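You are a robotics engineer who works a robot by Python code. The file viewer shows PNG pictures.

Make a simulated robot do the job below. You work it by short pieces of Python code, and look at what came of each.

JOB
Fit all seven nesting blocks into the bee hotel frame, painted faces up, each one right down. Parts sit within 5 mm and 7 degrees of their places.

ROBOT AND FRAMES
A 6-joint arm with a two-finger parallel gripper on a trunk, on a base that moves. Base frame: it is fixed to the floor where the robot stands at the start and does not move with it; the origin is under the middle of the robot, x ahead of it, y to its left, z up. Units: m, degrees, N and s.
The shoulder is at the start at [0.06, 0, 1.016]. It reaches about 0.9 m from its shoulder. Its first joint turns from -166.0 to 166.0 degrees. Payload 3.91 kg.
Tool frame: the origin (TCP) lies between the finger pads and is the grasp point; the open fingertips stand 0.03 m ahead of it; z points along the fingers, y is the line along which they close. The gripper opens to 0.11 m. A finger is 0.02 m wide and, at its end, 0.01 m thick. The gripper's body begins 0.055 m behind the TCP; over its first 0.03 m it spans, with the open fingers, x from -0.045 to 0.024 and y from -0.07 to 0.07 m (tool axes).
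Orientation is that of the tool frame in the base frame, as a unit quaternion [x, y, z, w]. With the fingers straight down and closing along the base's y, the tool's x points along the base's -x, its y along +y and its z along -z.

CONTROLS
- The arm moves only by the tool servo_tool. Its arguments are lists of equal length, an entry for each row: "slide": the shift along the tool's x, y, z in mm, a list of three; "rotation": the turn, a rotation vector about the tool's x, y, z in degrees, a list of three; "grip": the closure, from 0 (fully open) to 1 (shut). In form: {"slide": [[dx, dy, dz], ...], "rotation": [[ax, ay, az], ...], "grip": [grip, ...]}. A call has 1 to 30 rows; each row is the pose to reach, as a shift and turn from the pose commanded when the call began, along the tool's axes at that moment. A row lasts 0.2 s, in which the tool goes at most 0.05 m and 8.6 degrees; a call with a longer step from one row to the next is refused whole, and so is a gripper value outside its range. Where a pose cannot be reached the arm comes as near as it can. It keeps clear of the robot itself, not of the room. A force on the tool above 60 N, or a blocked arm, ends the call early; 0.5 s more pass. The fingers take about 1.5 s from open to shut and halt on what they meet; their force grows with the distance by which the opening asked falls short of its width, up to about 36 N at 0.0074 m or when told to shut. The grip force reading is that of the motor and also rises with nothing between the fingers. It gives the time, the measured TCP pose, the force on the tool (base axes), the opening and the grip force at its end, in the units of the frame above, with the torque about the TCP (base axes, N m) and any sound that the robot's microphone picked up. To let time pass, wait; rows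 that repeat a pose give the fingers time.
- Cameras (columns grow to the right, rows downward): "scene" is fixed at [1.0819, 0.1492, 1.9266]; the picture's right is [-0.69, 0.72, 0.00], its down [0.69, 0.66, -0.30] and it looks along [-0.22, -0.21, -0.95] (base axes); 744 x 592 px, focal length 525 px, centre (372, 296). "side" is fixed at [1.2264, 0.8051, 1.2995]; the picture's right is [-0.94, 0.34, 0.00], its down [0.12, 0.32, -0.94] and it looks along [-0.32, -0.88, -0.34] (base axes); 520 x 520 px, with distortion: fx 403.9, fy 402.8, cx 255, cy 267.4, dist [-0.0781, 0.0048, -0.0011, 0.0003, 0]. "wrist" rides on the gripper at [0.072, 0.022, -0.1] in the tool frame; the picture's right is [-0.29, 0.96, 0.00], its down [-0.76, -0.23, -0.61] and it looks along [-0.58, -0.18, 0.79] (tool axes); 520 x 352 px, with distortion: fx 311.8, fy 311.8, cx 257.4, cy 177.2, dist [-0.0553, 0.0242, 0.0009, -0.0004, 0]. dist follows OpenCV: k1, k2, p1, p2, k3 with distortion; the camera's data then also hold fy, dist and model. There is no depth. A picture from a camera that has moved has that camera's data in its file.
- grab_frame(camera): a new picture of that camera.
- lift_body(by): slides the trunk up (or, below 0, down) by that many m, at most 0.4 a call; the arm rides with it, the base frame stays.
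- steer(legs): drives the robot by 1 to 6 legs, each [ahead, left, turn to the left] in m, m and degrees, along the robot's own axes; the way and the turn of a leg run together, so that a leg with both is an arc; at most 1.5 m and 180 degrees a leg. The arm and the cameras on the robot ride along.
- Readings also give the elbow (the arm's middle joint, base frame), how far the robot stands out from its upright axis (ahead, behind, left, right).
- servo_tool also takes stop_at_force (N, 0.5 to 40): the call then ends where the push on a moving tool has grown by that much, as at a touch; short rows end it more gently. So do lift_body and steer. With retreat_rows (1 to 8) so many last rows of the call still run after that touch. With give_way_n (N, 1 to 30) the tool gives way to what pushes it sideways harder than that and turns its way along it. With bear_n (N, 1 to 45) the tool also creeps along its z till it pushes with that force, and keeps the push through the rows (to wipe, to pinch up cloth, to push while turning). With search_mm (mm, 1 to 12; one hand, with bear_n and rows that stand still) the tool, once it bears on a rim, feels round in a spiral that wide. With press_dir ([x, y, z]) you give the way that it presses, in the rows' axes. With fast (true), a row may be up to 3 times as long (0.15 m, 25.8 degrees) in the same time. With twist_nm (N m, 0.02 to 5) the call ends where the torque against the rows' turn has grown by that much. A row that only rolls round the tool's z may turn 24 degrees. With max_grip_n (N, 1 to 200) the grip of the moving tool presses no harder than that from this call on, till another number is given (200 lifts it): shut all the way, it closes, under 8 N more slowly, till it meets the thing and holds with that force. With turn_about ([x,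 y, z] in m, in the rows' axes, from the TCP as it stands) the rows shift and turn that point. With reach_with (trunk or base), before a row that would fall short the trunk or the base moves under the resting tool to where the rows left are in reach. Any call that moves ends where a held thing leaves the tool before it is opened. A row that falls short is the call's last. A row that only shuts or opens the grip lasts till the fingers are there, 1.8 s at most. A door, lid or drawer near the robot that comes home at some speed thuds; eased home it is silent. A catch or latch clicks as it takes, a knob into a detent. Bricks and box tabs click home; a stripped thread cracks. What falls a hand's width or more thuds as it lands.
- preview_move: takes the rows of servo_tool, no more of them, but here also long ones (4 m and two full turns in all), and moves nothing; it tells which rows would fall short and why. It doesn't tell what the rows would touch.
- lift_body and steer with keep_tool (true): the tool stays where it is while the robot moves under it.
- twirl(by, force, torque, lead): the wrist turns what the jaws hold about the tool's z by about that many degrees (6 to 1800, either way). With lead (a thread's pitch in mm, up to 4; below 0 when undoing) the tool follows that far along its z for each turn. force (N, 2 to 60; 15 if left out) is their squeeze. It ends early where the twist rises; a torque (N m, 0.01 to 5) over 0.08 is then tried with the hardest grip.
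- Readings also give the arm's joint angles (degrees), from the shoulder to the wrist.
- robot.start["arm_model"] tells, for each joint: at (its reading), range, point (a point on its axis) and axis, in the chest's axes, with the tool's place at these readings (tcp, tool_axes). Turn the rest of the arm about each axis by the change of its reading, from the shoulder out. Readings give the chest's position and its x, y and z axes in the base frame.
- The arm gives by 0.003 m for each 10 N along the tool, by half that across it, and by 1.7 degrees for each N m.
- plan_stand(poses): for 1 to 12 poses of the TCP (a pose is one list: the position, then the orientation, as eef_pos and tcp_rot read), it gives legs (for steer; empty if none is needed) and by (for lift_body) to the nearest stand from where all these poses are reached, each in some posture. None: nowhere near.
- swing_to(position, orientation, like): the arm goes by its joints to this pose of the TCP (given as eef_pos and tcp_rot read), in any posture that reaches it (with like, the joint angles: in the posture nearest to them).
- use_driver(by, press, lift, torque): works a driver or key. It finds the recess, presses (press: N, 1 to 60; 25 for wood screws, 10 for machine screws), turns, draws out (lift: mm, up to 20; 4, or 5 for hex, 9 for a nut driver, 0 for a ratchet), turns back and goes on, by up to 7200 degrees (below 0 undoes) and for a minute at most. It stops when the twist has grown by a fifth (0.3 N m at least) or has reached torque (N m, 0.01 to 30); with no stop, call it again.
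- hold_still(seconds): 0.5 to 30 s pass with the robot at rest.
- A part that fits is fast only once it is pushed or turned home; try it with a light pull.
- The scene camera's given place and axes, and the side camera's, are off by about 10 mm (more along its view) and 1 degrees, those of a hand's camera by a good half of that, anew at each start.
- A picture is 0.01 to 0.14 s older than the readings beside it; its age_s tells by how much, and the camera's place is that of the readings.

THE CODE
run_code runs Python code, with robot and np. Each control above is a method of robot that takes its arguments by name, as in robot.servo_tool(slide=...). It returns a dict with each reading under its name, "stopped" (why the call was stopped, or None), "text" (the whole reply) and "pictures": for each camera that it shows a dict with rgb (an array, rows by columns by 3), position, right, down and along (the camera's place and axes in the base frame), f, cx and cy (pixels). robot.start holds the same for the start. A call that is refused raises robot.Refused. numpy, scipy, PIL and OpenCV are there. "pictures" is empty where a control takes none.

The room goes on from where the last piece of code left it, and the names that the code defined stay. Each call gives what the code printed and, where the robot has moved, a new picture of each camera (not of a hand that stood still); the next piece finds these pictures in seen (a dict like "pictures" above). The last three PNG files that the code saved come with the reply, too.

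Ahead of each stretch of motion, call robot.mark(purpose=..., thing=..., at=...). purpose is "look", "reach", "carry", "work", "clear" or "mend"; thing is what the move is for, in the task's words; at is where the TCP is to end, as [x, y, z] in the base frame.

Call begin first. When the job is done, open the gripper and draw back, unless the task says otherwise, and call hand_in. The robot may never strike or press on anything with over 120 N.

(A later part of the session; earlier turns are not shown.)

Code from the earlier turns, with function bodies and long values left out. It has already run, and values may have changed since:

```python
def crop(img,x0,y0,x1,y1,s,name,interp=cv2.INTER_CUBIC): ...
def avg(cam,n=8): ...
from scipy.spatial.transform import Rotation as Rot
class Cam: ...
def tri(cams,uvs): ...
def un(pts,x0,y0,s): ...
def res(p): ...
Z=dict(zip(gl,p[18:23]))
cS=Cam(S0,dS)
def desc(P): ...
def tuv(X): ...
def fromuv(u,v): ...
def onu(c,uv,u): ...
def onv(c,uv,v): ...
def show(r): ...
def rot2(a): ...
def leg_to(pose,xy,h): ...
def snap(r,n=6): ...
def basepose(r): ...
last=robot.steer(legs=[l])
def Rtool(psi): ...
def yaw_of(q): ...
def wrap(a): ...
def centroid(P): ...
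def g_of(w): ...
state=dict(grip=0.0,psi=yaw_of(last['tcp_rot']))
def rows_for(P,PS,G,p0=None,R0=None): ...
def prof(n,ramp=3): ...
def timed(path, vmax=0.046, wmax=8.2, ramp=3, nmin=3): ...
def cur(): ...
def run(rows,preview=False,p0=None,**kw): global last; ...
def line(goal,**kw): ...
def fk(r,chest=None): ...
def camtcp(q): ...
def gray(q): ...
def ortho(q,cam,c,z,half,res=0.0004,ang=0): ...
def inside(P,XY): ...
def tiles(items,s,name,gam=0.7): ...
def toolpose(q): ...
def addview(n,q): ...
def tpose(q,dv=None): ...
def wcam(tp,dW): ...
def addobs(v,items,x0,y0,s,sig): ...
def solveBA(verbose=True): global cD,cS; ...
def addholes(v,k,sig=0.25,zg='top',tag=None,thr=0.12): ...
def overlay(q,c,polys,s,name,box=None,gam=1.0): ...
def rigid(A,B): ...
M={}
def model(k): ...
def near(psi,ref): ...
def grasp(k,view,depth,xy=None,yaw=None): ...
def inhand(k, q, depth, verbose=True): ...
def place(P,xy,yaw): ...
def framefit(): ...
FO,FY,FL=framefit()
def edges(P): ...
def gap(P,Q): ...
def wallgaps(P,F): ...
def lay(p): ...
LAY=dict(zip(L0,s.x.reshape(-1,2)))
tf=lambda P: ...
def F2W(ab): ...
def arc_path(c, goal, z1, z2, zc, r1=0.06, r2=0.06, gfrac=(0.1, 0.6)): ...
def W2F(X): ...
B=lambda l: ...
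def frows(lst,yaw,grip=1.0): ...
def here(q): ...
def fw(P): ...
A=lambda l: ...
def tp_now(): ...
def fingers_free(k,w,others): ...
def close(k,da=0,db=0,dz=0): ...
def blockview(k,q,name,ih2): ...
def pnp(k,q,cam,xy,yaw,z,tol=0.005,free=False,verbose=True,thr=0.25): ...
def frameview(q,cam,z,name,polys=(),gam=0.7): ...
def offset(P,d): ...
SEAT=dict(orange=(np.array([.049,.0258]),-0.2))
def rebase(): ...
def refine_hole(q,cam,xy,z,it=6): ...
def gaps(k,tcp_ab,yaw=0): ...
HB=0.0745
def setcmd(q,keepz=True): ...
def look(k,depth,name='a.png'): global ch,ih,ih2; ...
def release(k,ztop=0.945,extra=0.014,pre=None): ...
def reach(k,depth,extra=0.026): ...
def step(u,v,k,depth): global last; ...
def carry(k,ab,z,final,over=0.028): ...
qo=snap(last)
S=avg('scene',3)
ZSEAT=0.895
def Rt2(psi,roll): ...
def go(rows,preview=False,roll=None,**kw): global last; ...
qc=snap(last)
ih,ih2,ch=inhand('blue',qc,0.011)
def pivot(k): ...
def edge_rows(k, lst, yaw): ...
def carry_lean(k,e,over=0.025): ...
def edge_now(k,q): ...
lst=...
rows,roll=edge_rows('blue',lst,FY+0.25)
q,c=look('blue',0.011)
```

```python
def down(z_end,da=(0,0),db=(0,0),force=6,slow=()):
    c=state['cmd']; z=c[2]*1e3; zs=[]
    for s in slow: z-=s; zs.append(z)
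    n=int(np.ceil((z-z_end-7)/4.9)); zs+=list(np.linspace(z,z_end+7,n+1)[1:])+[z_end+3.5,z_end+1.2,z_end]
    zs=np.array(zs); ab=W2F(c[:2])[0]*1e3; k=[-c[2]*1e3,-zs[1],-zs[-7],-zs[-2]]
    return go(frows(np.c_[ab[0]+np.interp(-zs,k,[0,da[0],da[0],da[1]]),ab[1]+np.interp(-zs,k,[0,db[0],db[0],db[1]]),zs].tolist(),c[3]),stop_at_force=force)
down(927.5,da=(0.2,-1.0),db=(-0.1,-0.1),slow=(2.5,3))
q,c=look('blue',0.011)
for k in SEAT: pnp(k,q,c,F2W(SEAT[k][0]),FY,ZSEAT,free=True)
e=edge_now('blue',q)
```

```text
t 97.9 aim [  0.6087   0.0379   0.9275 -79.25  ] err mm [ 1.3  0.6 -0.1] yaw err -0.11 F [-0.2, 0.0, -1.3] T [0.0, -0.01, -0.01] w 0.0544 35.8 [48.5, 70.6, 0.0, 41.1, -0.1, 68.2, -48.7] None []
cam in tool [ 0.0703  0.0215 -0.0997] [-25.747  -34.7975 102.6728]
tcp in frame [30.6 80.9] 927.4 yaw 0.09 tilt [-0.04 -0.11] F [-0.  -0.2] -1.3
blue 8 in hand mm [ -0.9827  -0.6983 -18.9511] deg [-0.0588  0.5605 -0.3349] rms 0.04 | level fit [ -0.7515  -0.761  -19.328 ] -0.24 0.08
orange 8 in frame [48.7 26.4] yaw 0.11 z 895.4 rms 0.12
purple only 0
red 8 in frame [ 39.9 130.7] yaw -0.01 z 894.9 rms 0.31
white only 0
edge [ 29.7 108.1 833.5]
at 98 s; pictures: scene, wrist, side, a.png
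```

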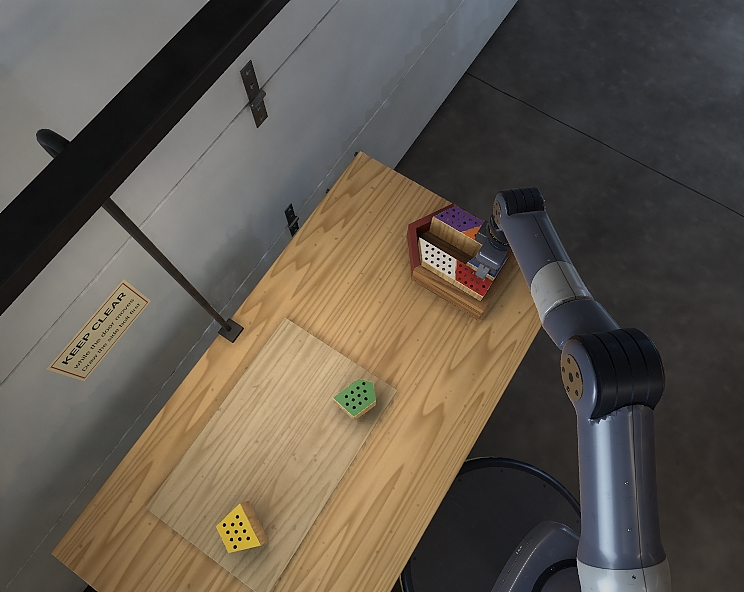

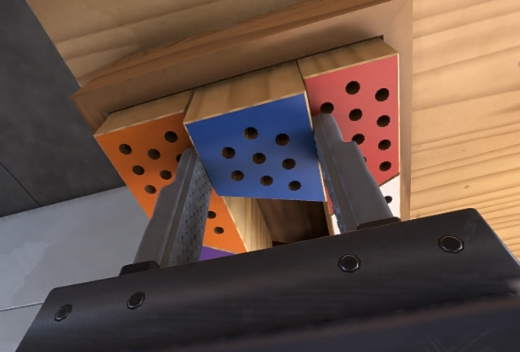

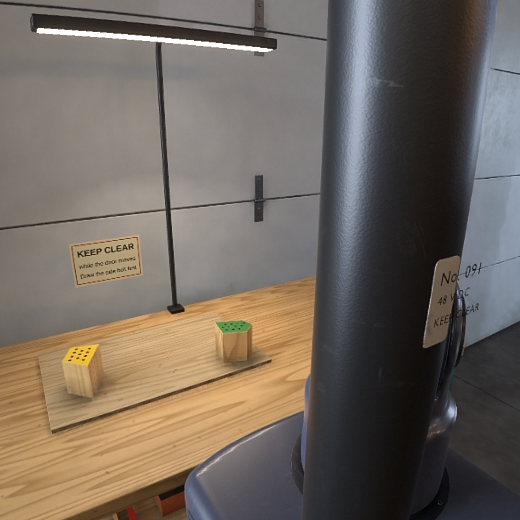

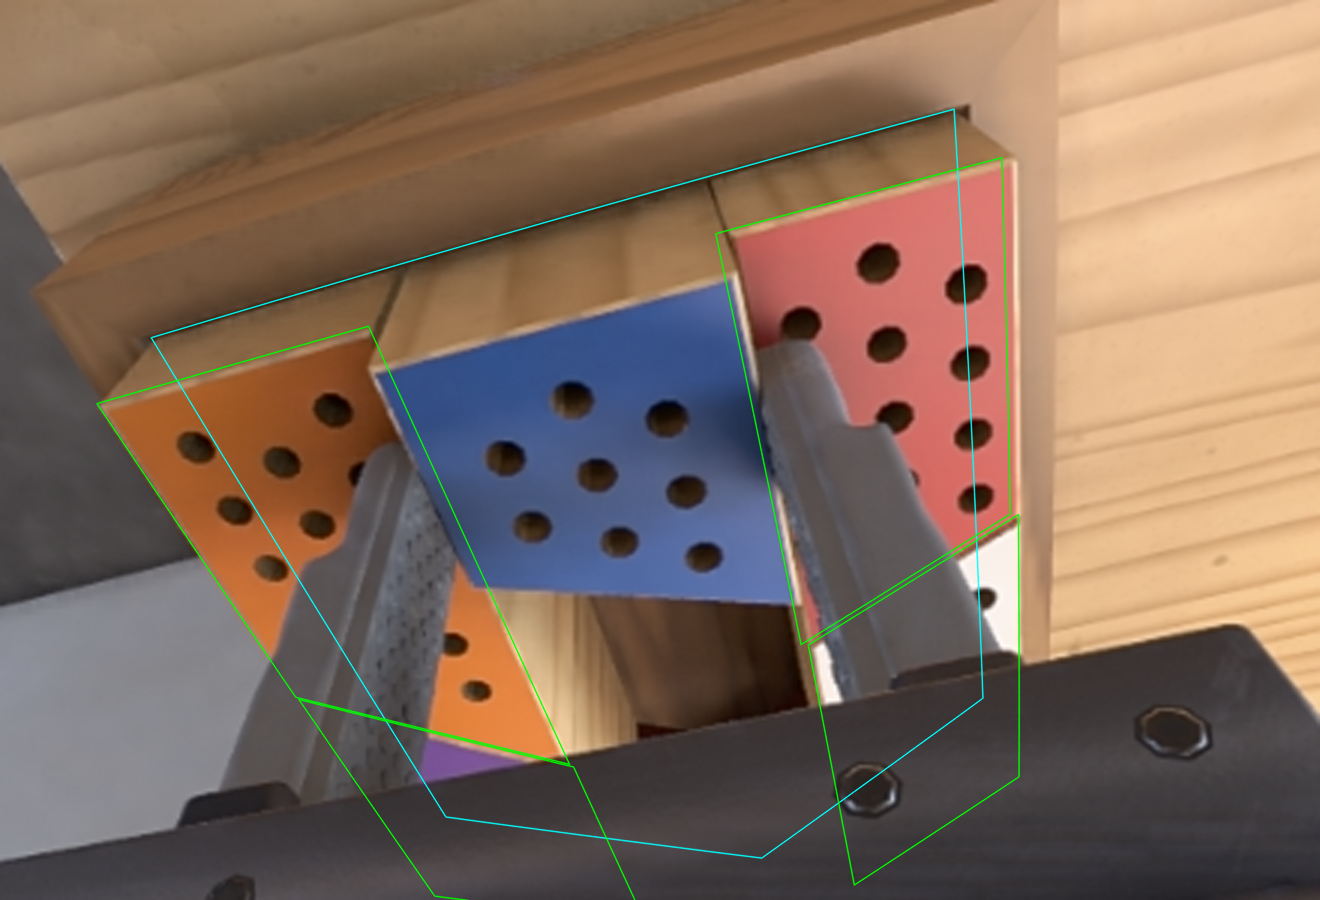

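```python
SEAT['red']=(np.array([.0394,.1302]),0.0); SEAT['blue']=(np.array([.0288,.0797]),-0.1)
release('blue',ztop=0.955,extra=0.010,pre=(-0.8,0,-0.8))
q,c=look(None,0); qB=q
res={k:pnp(k,q,c,F2W(SEAT[k][0]),FY,ZSEAT,free=True) for k in SEAT}
```

```text
t 99.5 aim [  0.6086   0.0387   0.955  -79.25  ] err mm [ 1.8  1.3 -0.1] yaw err -0.11 F [0.7, 0.5, -0.3] T [0.01, -0.01, -0.02] w 0.0654 0.2 [48.6, 68.0, 0.0, 41.4, -0.1, 70.7, -48.8] None []
cam in tool [ 0.0709  0.0219 -0.0993] [-25.7699 -34.6008 102.5562]
tcp in frame [29.  81.7] 954.7 yaw 0.15 tilt [-0.12 -0.03] F [-0.4  0.8] -0.3
orange 11 in frame [48.9 26.8] yaw 0.12 z 895.2 rms 0.22
purple 6 in frame [132.   27.1] yaw 0.18 z 894.9 rms 0.16
red 9 in frame [ 40. 131.] yaw -0.32 z 895.0 rms 0.21
white 3 in frame [122.5 130.2] yaw 0.02 z 895.1 rms 0.02
blue 8 in frame [29.3 80.8] yaw 0.13 z 895.1 rms 0.03
at 100 s; pictures: scene, wrist, side, a.png
```

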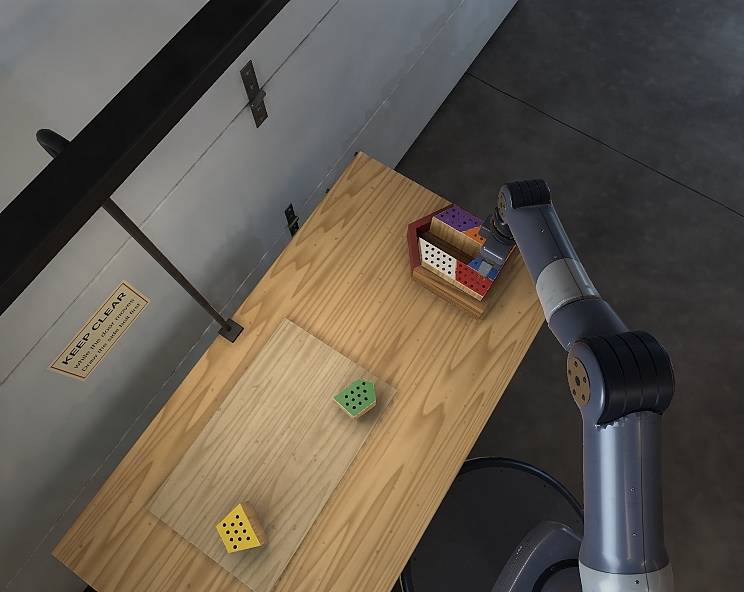

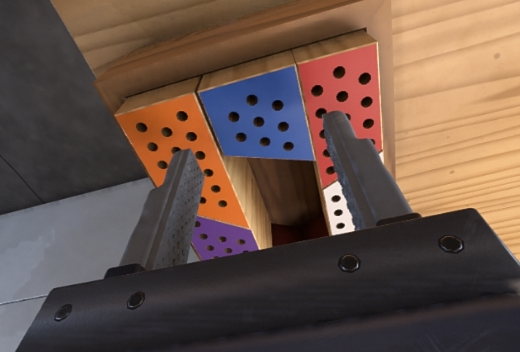

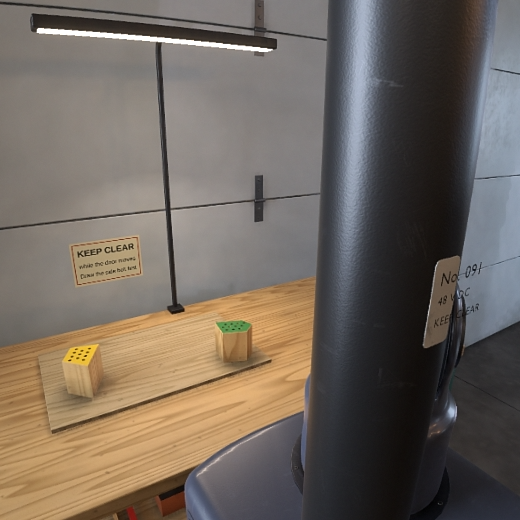

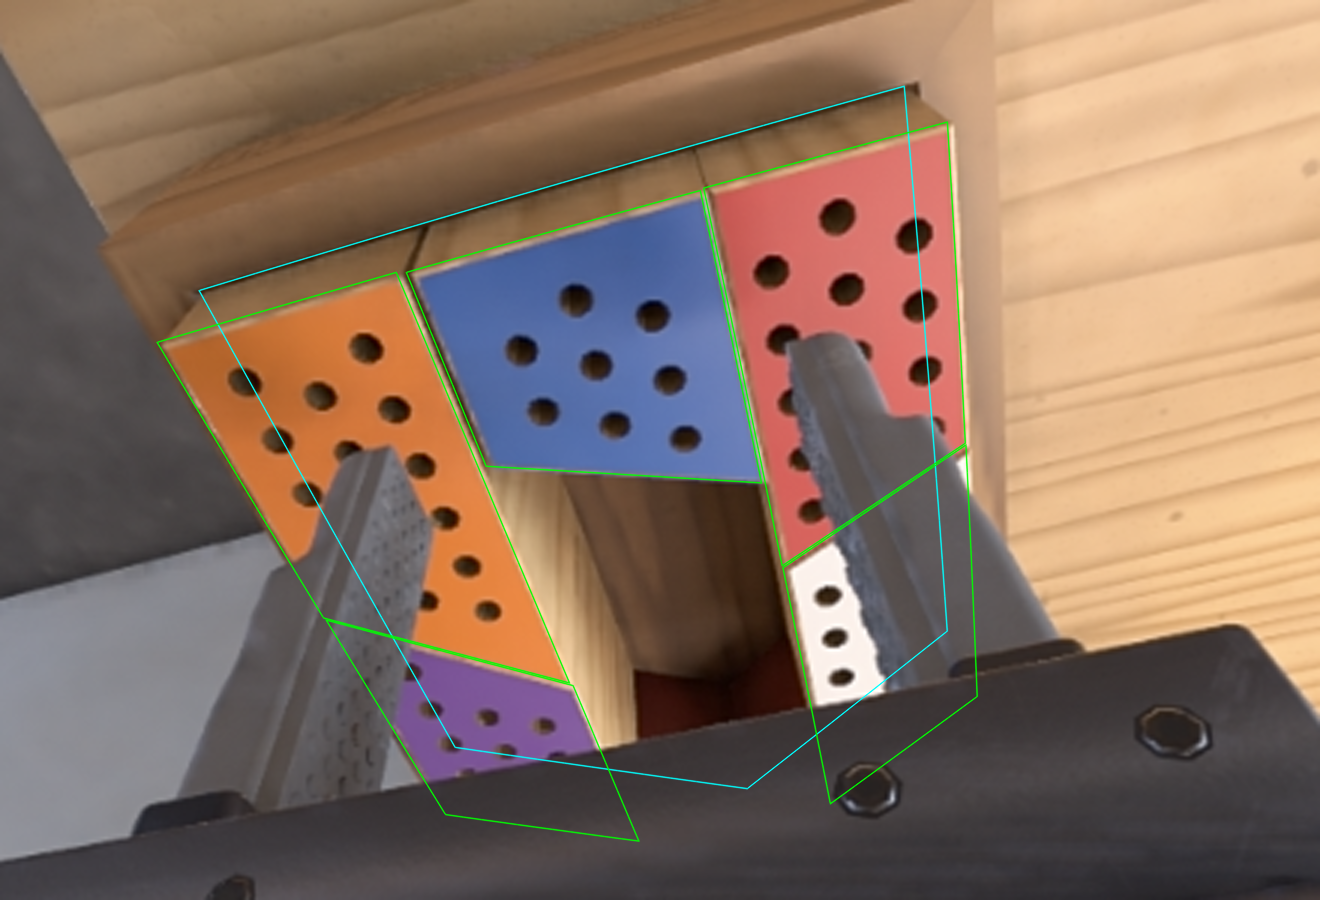

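```python
SEAT['blue']=(np.array([.0287,.0800]),0.1)
reach('yellow',0.012)
qo=snap(last); S=avg('scene',3)
ih,ih2,ch=inhand('yellow',qo,0.011); blockview('yellow',qo,'b.png',ih2)
```

```text
finger room 0.231
22 rows: every row is in reach
t 105.1 aim [   1.3148    0.0479    0.9012 -104.2169] err mm [0.6 0.1 0.9] yaw err -0.12 F [0.6, -0.4, 0.7] T [0.01, -0.01, -0.01] w 0.0792 0.0 [-22.0, 64.7, 0.0, 58.8, 0.4, 56.4, 46.5] None []
cam in tool [ 0.0729  0.0225 -0.0999] [-25.6545 -34.7032 102.5311]
yellow 11 in hand mm [  1.8829  -0.67   -20.0051] deg [-0.4243 -0.4428  0.0192] rms 0.06 | level fit [  1.6462  -0.6108 -19.6379] 0.06 0.1
at 105 s; pictures: scene, wrist, side, b.png
```

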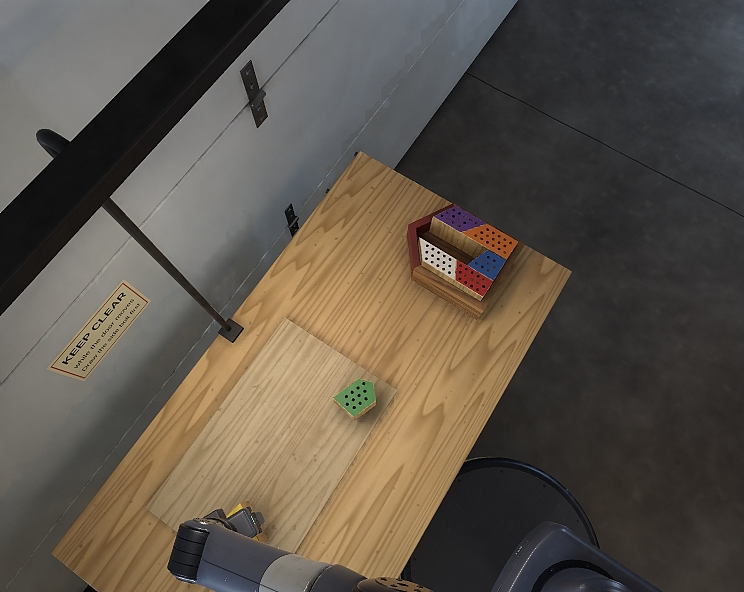

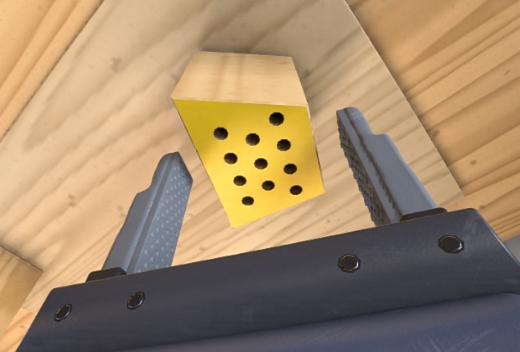

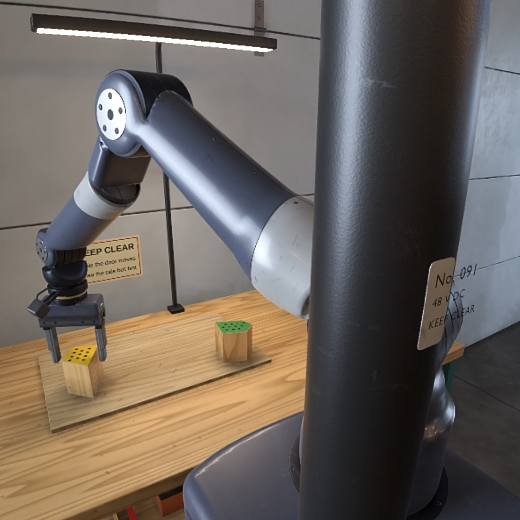

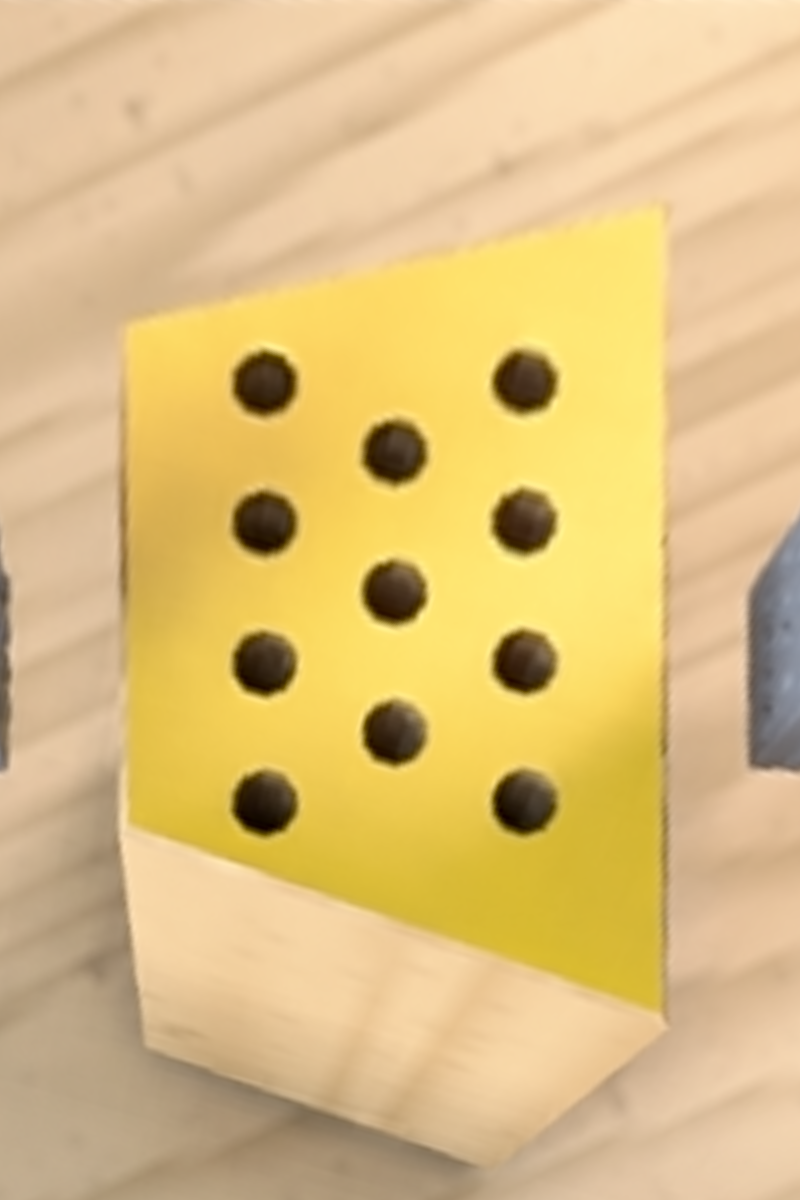

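```python
M['yellow']['P']=offset(np.array([[39.5,-26.2],[-41.5,-26.2],[-22.3,27.25],[27.7,27.25]])/1e3,.0008); M['yellow']['w']=.055
close('yellow',0.001,0,-0.0008)
qc=snap(last); ih,ih2,ch=inhand('yellow',qc,0.011)
assert 0.051<last['width']<0.057 and ih2[2]>-0.0215
robot.mark(purpose='carry',thing='yellow nesting block',at=[*map(float,F2W(LAY['yellow']-ih2[:2])),0.927])
c0=state['cmd']; up=np.tile(c0,(4,1)); up[:,2]+=prof(4,2)*0.075; go(up)
l=leg_to(basepose(last),fromuv(0.51,0.306),basepose(last)[2]); print(l)
last=robot.steer(legs=[l]); print(last['stopped'],tuv(basepose(last)),last['eef_pos'],last['width'],last['clock'])
assert last['stopped'] is None
rebase()
carry_lean('yellow',(92,105,903,-6))
q,c=look('yellow',0.011)
res={k:pnp(k,q,c,F2W(SEAT[k][0]),FY,ZSEAT) for k in SEAT}
e=edge_now('yellow',q)
```

```text
t 106.2 aim [   1.3146    0.047     0.9004 -104.2169] err mm [ 1.  -0.1  1.4] yaw err -0.17 F [0.3, -0.5, 0.7] T [0.0, -0.01, -0.02] w 0.0544 35.8 [-22.0, 64.9, 0.0, 58.3, 0.4, 56.7, 46.6] None []
cam in tool [ 0.0716  0.0221 -0.1003] [-25.7109 -34.8112 102.4137]
yellow 11 in hand mm [ -0.1436  -0.6436 -19.4202] deg [-0.3441 -0.6521 -0.0264] rms 0.04 | level fit [ -0.4599  -0.5613 -18.9186] -0.02 0.11
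t 107.5 aim [   1.3146    0.047     0.9754 -104.2169] err mm [ 2.4 -0.1  2.3] yaw err -0.05 F [0.4, 0.4, -0.8] T [-0.01, 0.0, -0.02] w 0.0544 35.2 [-22.0, 57.8, 0.0, 57.8, 0.3, 64.5, 46.6] None []
[0.00010114949989502233, -0.10075314817300367, 0.0]
None [[  0.5116   0.3064 -79.5722]] [1.2162, 0.0294, 0.9771] 0.0544 108.7
19 rows: every row is in reach
t 113.6 aim [  0.6276  -0.0217   0.9988 -79.5   ] err mm [0.7 0.8 0.1] yaw err -0.32 F [-0.1, 0.3, -0.5] T [0.0, -0.02, -0.03] w 0.0544 35.4 [35.7, 58.0, 0.0, 53.6, -5.3, 65.2, -33.4] None []
cam in tool [ 0.0698  0.0218 -0.0996] [-25.7467 -34.7581 102.4684]
tcp in frame [92.6 88.2] 998.8 yaw -0.31 tilt [-0.14 -5.81] F [-0.3 -0. ] -0.5
yellow 11 in hand mm [ -0.0753  -0.6486 -19.3383] deg [-0.3074 -0.2898  0.0598] rms 0.05 | level fit [ -0.2247  -0.6112 -19.1026] 0.09 0.07
orange 9 in frame [48.5 26.8] yaw -0.03 z 895.0 rms 0.25
purple only 0
red 5 in frame [ 39.8 131.3] yaw -0.09 z 895.0 rms 0.02
white 10 in frame [122.2 130.3] yaw 0.01 z 895.0 rms 0.09
blue 3 in frame [28.9 80.9] yaw 0.09 z 895.0 rms 0.05
edge [ 92.3 106.  902.9]
at 114 s; pictures: scene, wrist, side, a.png
```

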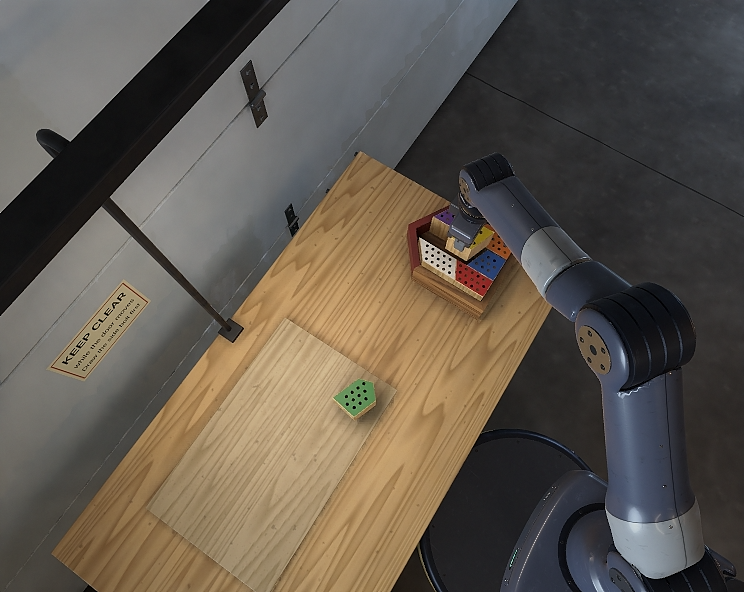

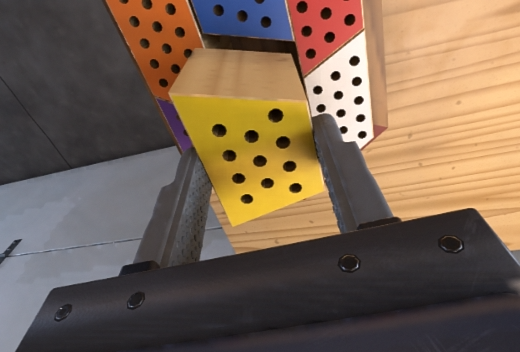

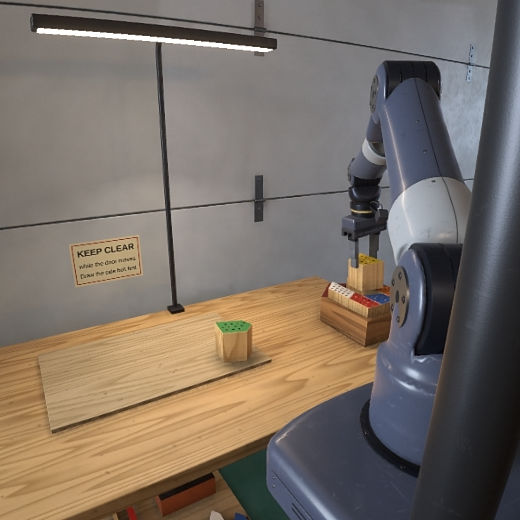

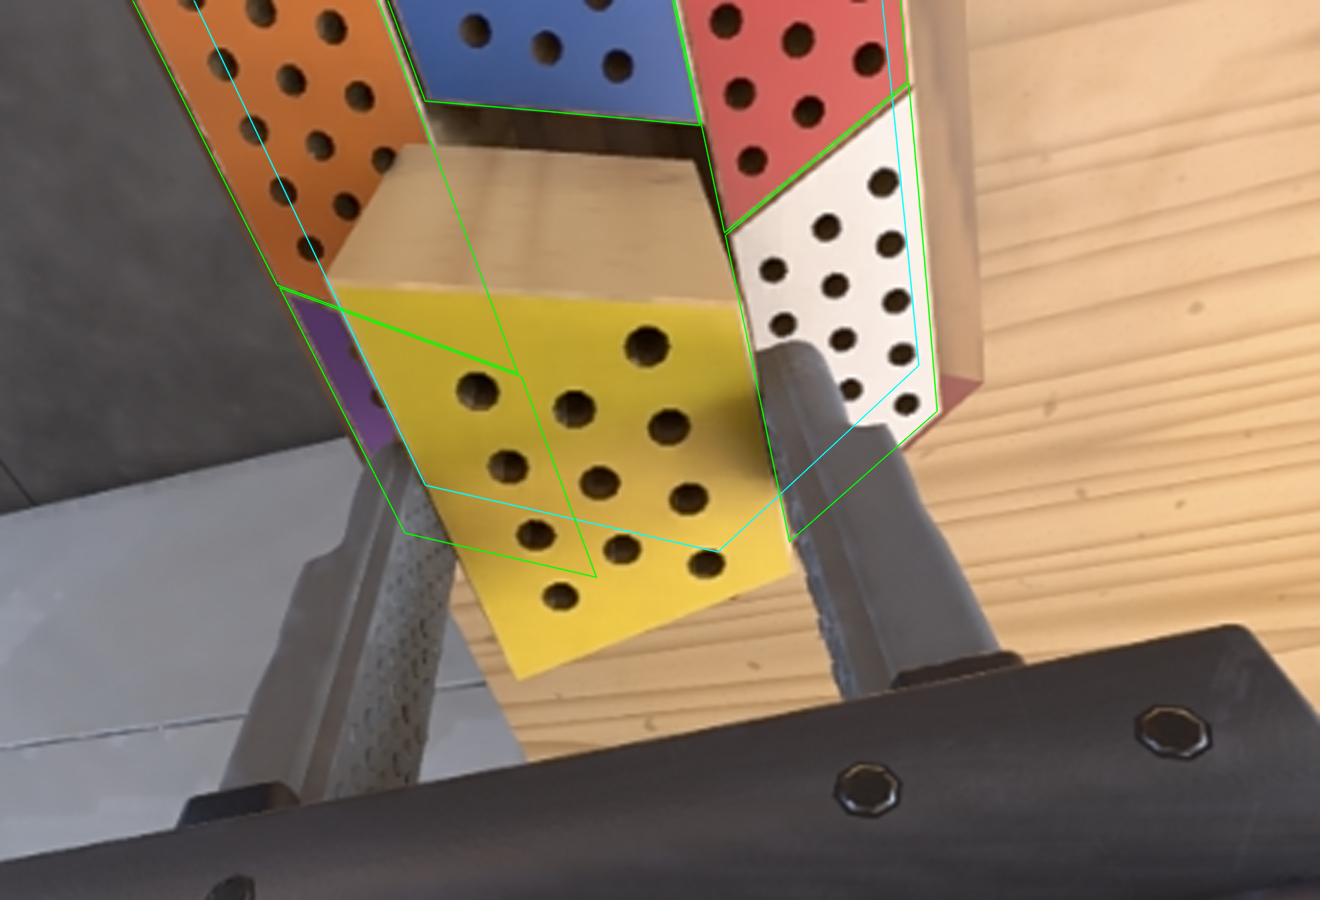

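```python
ze=927.5+(ih2[2]-HB)*1e3
lst=[(92,105.1,900,-6),(92,105.2,896.2,-6),(92,105.6,893,-6),(92,107.4,892,-6),(92,108.7,891.3,-5.8),(92,109,890,-5.4),(92,109,888.4,-4.8),(92,108.9,886.4,-4),(92,108.7,883.6,-3),(92,108.5,880.2,-2),(92,108.4,876.4,-1),(91.8,108.3,872.4,-0.2)]
zs=list(np.linspace(872.4,ze+7,8)[1:])+[ze+3.5,ze+1.2,ze]
lst+=[(np.interp(i,[-1,8],[91.8,88.4]),108.2,z,0) for i,z in enumerate(zs)]
rows,roll=edge_rows('yellow',lst,FY+0.25)
go(rows,roll=roll,stop_at_force=7)
q,c=look('yellow',0.011)
res={k:pnp(k,q,c,F2W(SEAT[k][0]),FY,ZSEAT,free=True) for k in SEAT}
e=edge_now('yellow',q); gaps('yellow',here(q)[:2].round(1))
```

```text
t 118.3 aim [  0.6203  -0.0192   0.9275 -79.25  ] err mm [-0.5  0.2  0.1] yaw err 0.10 F [0.4, -1.0, -1.4] T [0.0, -0.03, -0.02] w 0.0544 35.5 [38.1, 66.2, 0.0, 50.4, 0.0, 63.6, -38.5] None []
cam in tool [ 0.0707  0.0223 -0.0992] [-25.6928 -34.7014 102.6228]
tcp in frame [88.8 80.4] 927.3 yaw 0.34 tilt [-0.17  0.15] F [1.1 0.2] -1.4
yellow 11 in hand mm [ -0.1176  -0.6493 -19.2763] deg [-0.2833 -0.227   0.0858] rms 0.03 | level fit [ -0.2369  -0.6195 -19.0891] 0.12 0.06
orange 15 in frame [48.7 25.9] yaw -0.29 z 894.4 rms 0.47
purple 4 in frame [131.3  26.4] yaw 0.40 z 895.0 rms 0.17
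red 8 in frame [ 39.8 130.6] yaw 0.02 z 894.8 rms 0.07
white 5 in frame [122.2 129.7] yaw 0.06 z 894.7 rms 0.05
blue 5 in frame [28.9 80.2] yaw 0.20 z 895.0 rms 0.02
edge [ 88.1 108.  833.8]
tcp in frame [88.8 80.4] 927.3 yaw 0.34 tilt [-0.17  0.15] F [1.1 0.2] -1.4
[88.8 80.4] {'orange': 1.6, 'purple': 1.1, 'red': 0.7, 'white': 0.8, 'blue': 0.4}
at 118 s; pictures: scene, wrist, side, a.png
```

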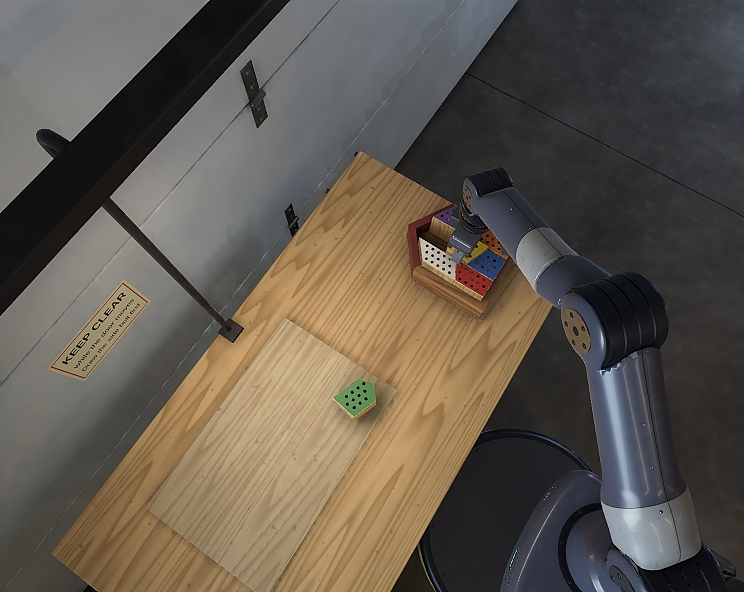

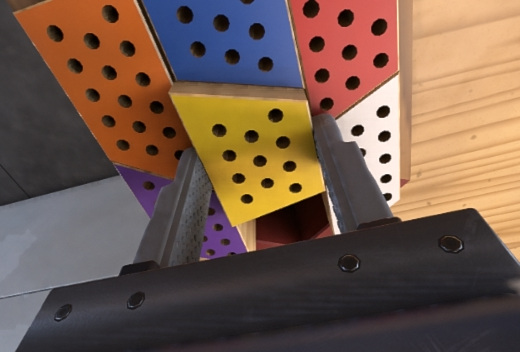

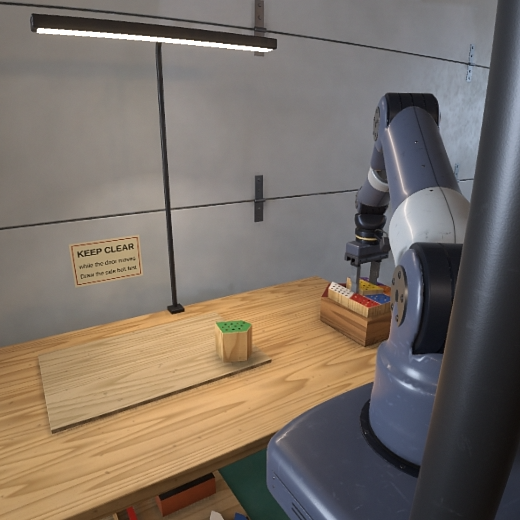

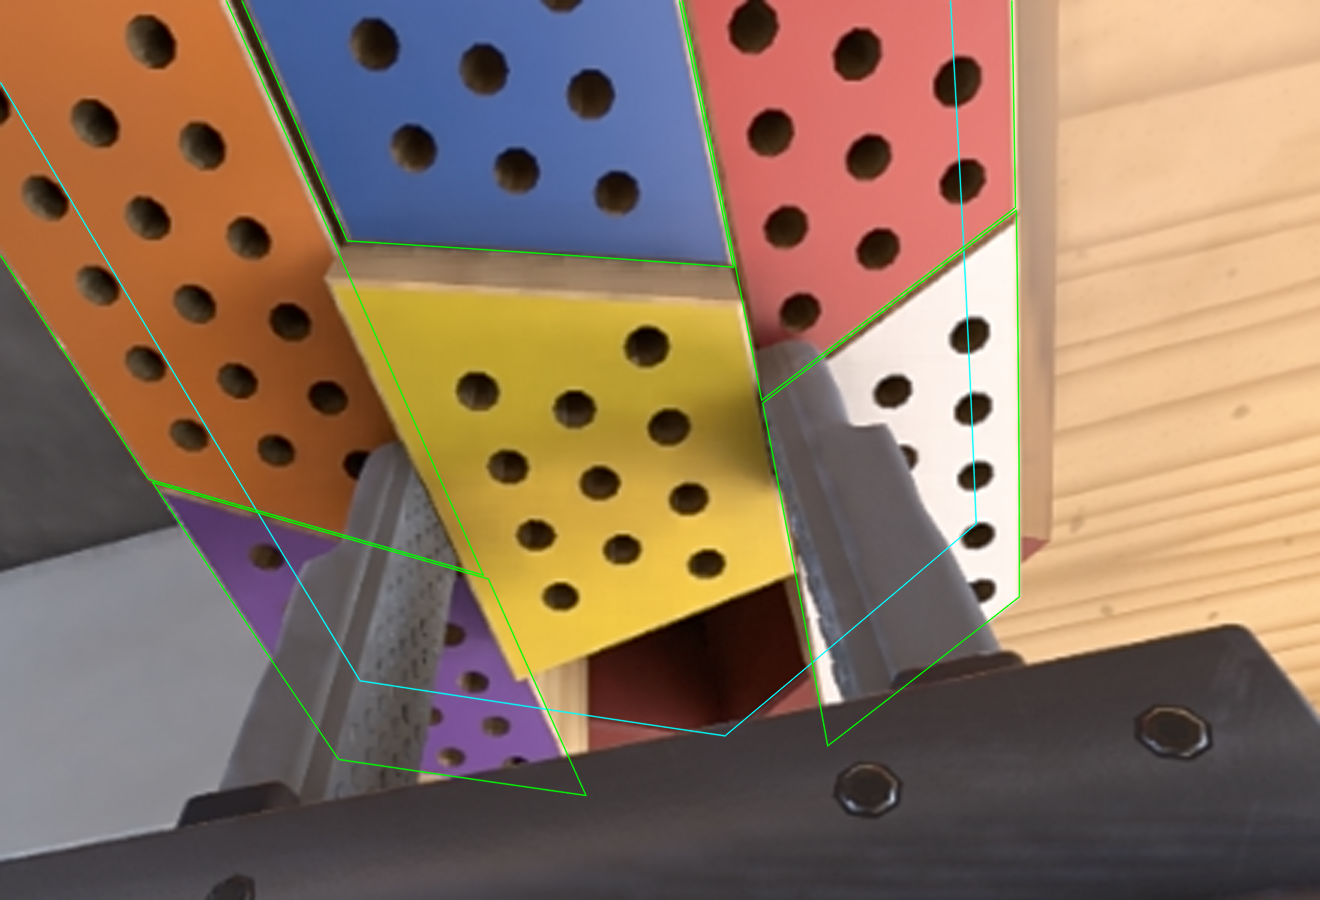

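```python
SEAT['yellow']=(np.array([.0884,.0796]),0.3)
release('yellow',ztop=0.955,extra=0.010,pre=(-0.4,0,-1.0))
q,c=look(None,0); qY=q
res={k:pnp(k,q,c,F2W(SEAT[k][0]),FY,ZSEAT,free=True) for k in SEAT}
assert abs(res['yellow'][0][3]-ZSEAT)<0.0015
reach('green',0.012)
qo=snap(last); S=avg('scene',3)
resS={k:pnp(k,S,cS,F2W(SEAT[k][0]),FY,ZSEAT) for k in SEAT}
ih,ih2,ch=inhand('green',qo,0.011); blockview('green',qo,'b.png',ih2)
```

```text
t 119.8 aim [  0.6203  -0.0188   0.955  -79.25  ] err mm [0.3 1.1 0.2] yaw err 0.10 F [-0.5, 0.5, -0.6] T [-0.01, -0.03, -0.03] w 0.0655 0.1 [38.1, 63.6, 0.0, 50.4, 0.0, 66.2, -38.5] None []
cam in tool [ 0.0698  0.0231 -0.099 ] [-25.8165 -34.7593 102.6325]
tcp in frame [88.  81.6] 954.9 yaw 0.33 tilt [-0.13  0.16] F [-0.6 -0.4] -0.6
orange 15 in frame [48.7 27.1] yaw -0.23 z 894.2 rms 0.11
purple 7 in frame [131.6  27.5] yaw 0.06 z 894.2 rms 0.10
red 7 in frame [ 39.7 131.8] yaw 0.03 z 894.4 rms 0.04
white only 2
blue 5 in frame [28.8 81.4] yaw 0.18 z 894.6 rms 0.02
yellow 11 in frame [88.4 80.9] yaw 0.36 z 894.6 rms 0.03
finger room 1
20 rows: every row is in reach
t 124.9 aim [   0.9944    0.0349    0.9012 -189.3921] err mm [-1.5  0.3  1.5] yaw err 0.09 F [0.6, -1.1, 0.6] T [0.0, 0.0, 0.03] w 0.0817 0.0 [-0.1, 54.9, 0.0, 80.8, 0.2, 44.6, 109.7] None []
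cam in tool [ 0.0727  0.0228 -0.0999] [-25.6808 -34.7903 102.6821]
orange 16 in frame [48.4 26.1] yaw 0.04 z 895.0 rms 0.06
purple 11 in frame [131.3  26.1] yaw 0.45 z 895.0 rms 0.26
red 11 in frame [ 39.7 130.7] yaw -0.09 z 895.0 rms 0.10
white 15 in frame [121.9 129.6] yaw -0.03 z 895.0 rms 0.03
blue 7 in frame [29.  80.3] yaw 0.28 z 895.0 rms 0.05
yellow 11 in frame [88.3 79.8] yaw 0.37 z 895.0 rms 0.04
green 11 in hand mm [ -2.0714  -0.3083 -20.1545] deg [-0.1149  0.4192 -0.3552] rms 0.13 | level fit [ -1.8742  -0.3622 -20.4856] -0.28 0.15
at 125 s; pictures: scene, wrist, side, a.png, b.png
```

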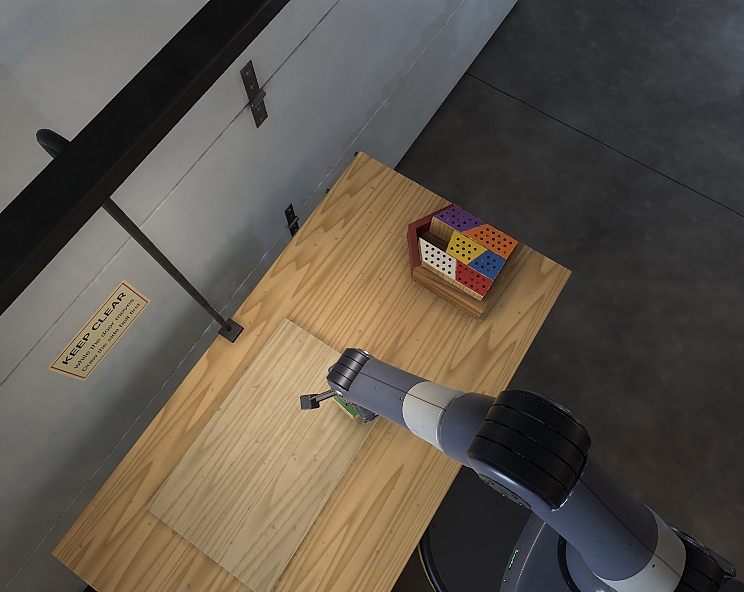

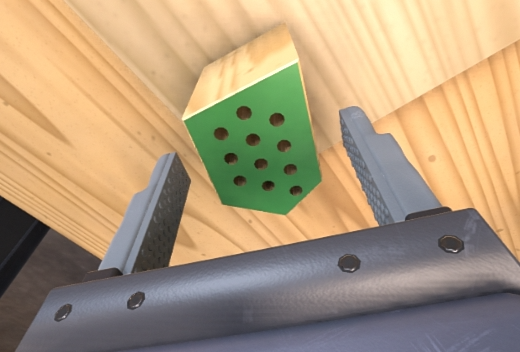

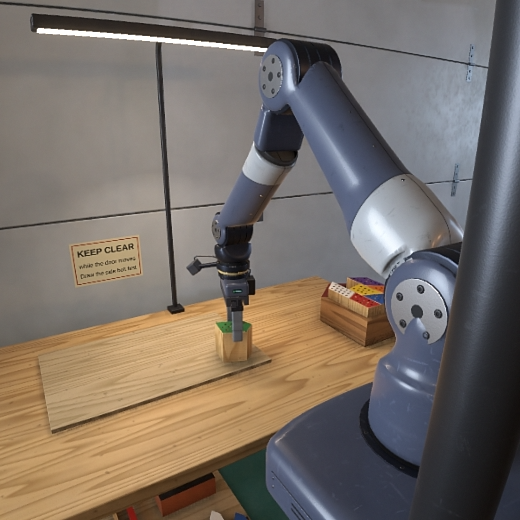

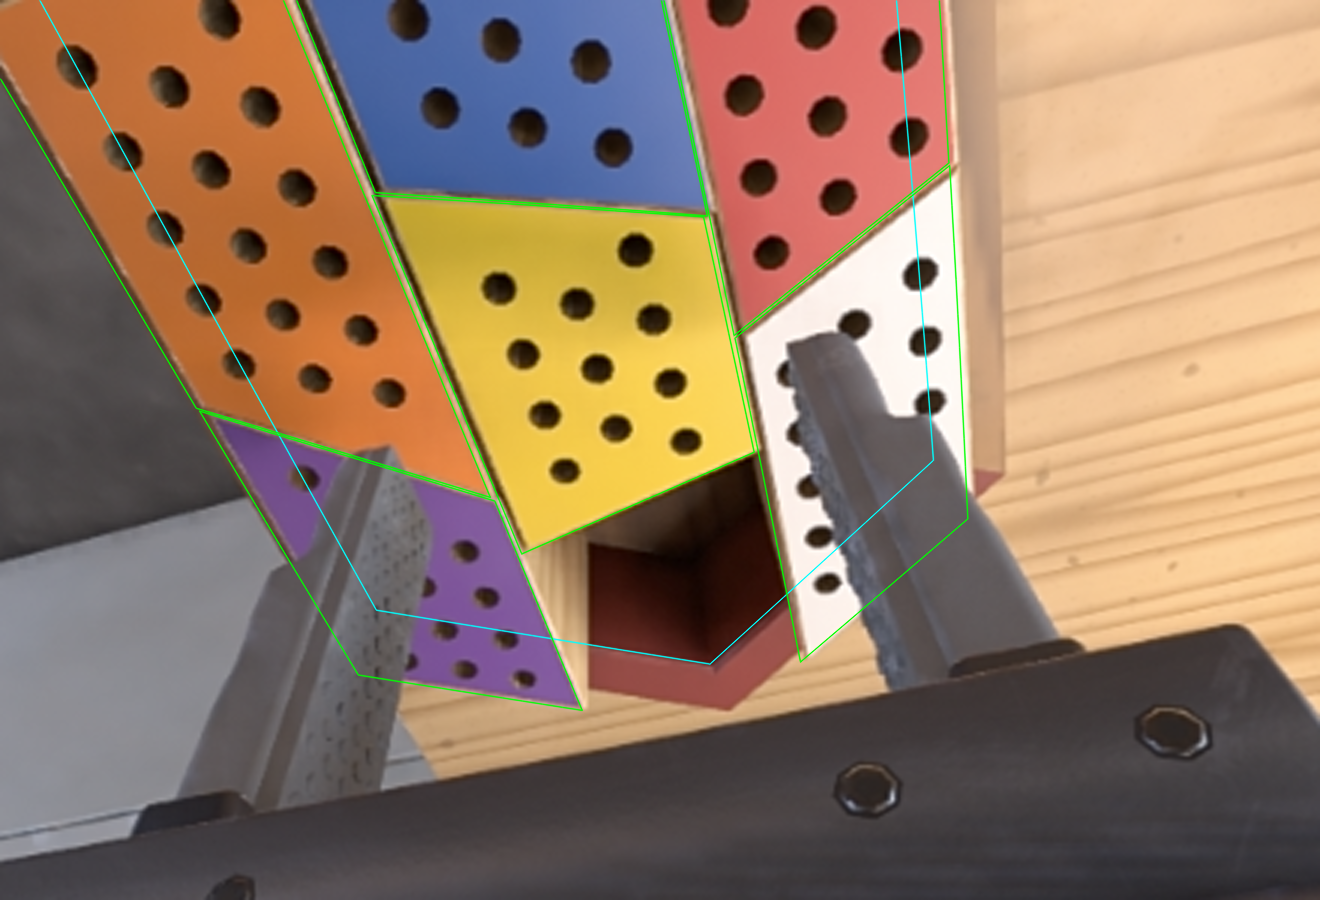

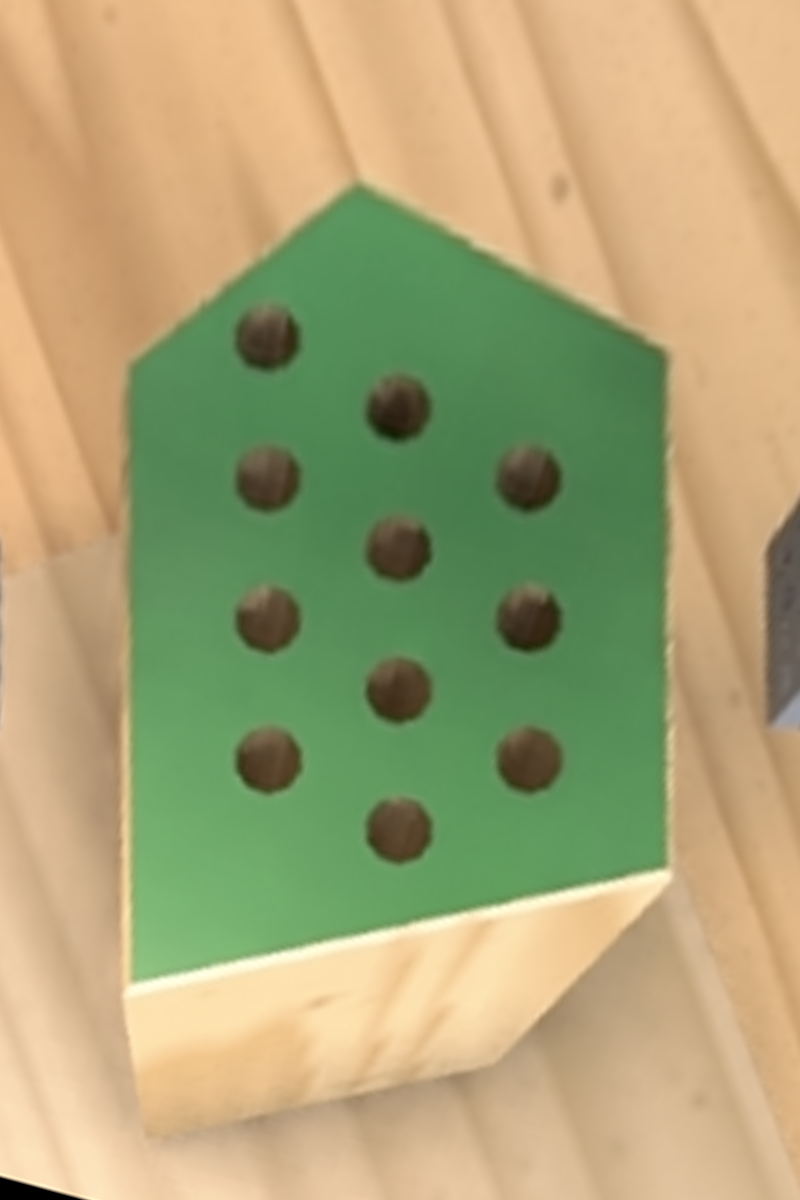

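```python
M['green']['P']=offset(np.array([[23.1,26.8],[41.7,4.1],[24.6,-26.65],[-26.7,-26.65],[-38.3,26.8]])/1e3,.0008); M['green']['w']=.055
SEAT['red']=(np.array([.0395,.1305]),0.0); SEAT['yellow']=(np.array([.0883,.0796]),0.3)
close('green',-0.001,-0.0002,-0.0013)
qc=snap(last); ih,ih2,ch=inhand('green',qc,0.011)
assert 0.051<last['width']<0.057 and ih2[2]>-0.0215
rebase()
carry_lean('green',(159.8,105.3,903,-6))
q,c=look('green',0.011)
res={k:pnp(k,q,c,F2W(SEAT[k][0]),FY,ZSEAT) for k in SEAT}
e=edge_now('green',q)
```

```text
t 125.9 aim [   0.9955    0.035     0.8999 -189.3921] err mm [-0.6 -0.4  1.4] yaw err -0.03 F [0.6, -0.7, 1.5] T [0.08, 0.0, 0.01] w 0.0546 35.7 [-0.2, 55.1, 0.0, 80.7, 0.5, 44.5, 109.7] None []
cam in tool [ 0.0721  0.0228 -0.0997] [-25.9438 -34.749  102.5794]
green 11 in hand mm [ -0.5224  -0.4217 -18.9046] deg [-0.5012  0.2195 -0.2816] rms 0.15 | level fit [ -0.4282  -0.4487 -19.0587] -0.17 0.17
21 rows: every row is in reach
t 131.1 aim [  0.6406  -0.0882   0.9989 -79.5   ] err mm [-0.5 -0.  -0.5] yaw err 0.05 F [0.0, 0.2, -1.5] T [0.0, -0.01, 0.02] w 0.0546 35.6 [32.2, 68.3, 0.0, 33.0, -5.1, 75.7, -31.2] None []
cam in tool [ 0.0701  0.0227 -0.0995] [-25.9963 -34.734  102.5091]
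tcp in frame [160.9  87.8] 998.3 yaw 0.08 tilt [-0.1 -5.8] F [-0.2  0. ] -1.5
green 11 in hand mm [ -0.0168  -0.058  -19.2595] deg [-0.1238 -1.2904 -0.0679] rms 0.22 | level fit [ -0.7145   0.1104 -18.1276] -0.2 0.29
orange only 0
purple 9 in frame [130.8  25.8] yaw 0.19 z 895.0 rms 0.15
red only 0
white 8 in frame [121.7 129.4] yaw -0.04 z 895.0 rms 0.04
blue only 0
yellow only 1
edge [160.  106.  903.3]
at 131 s; pictures: scene, wrist, side, a.png
```

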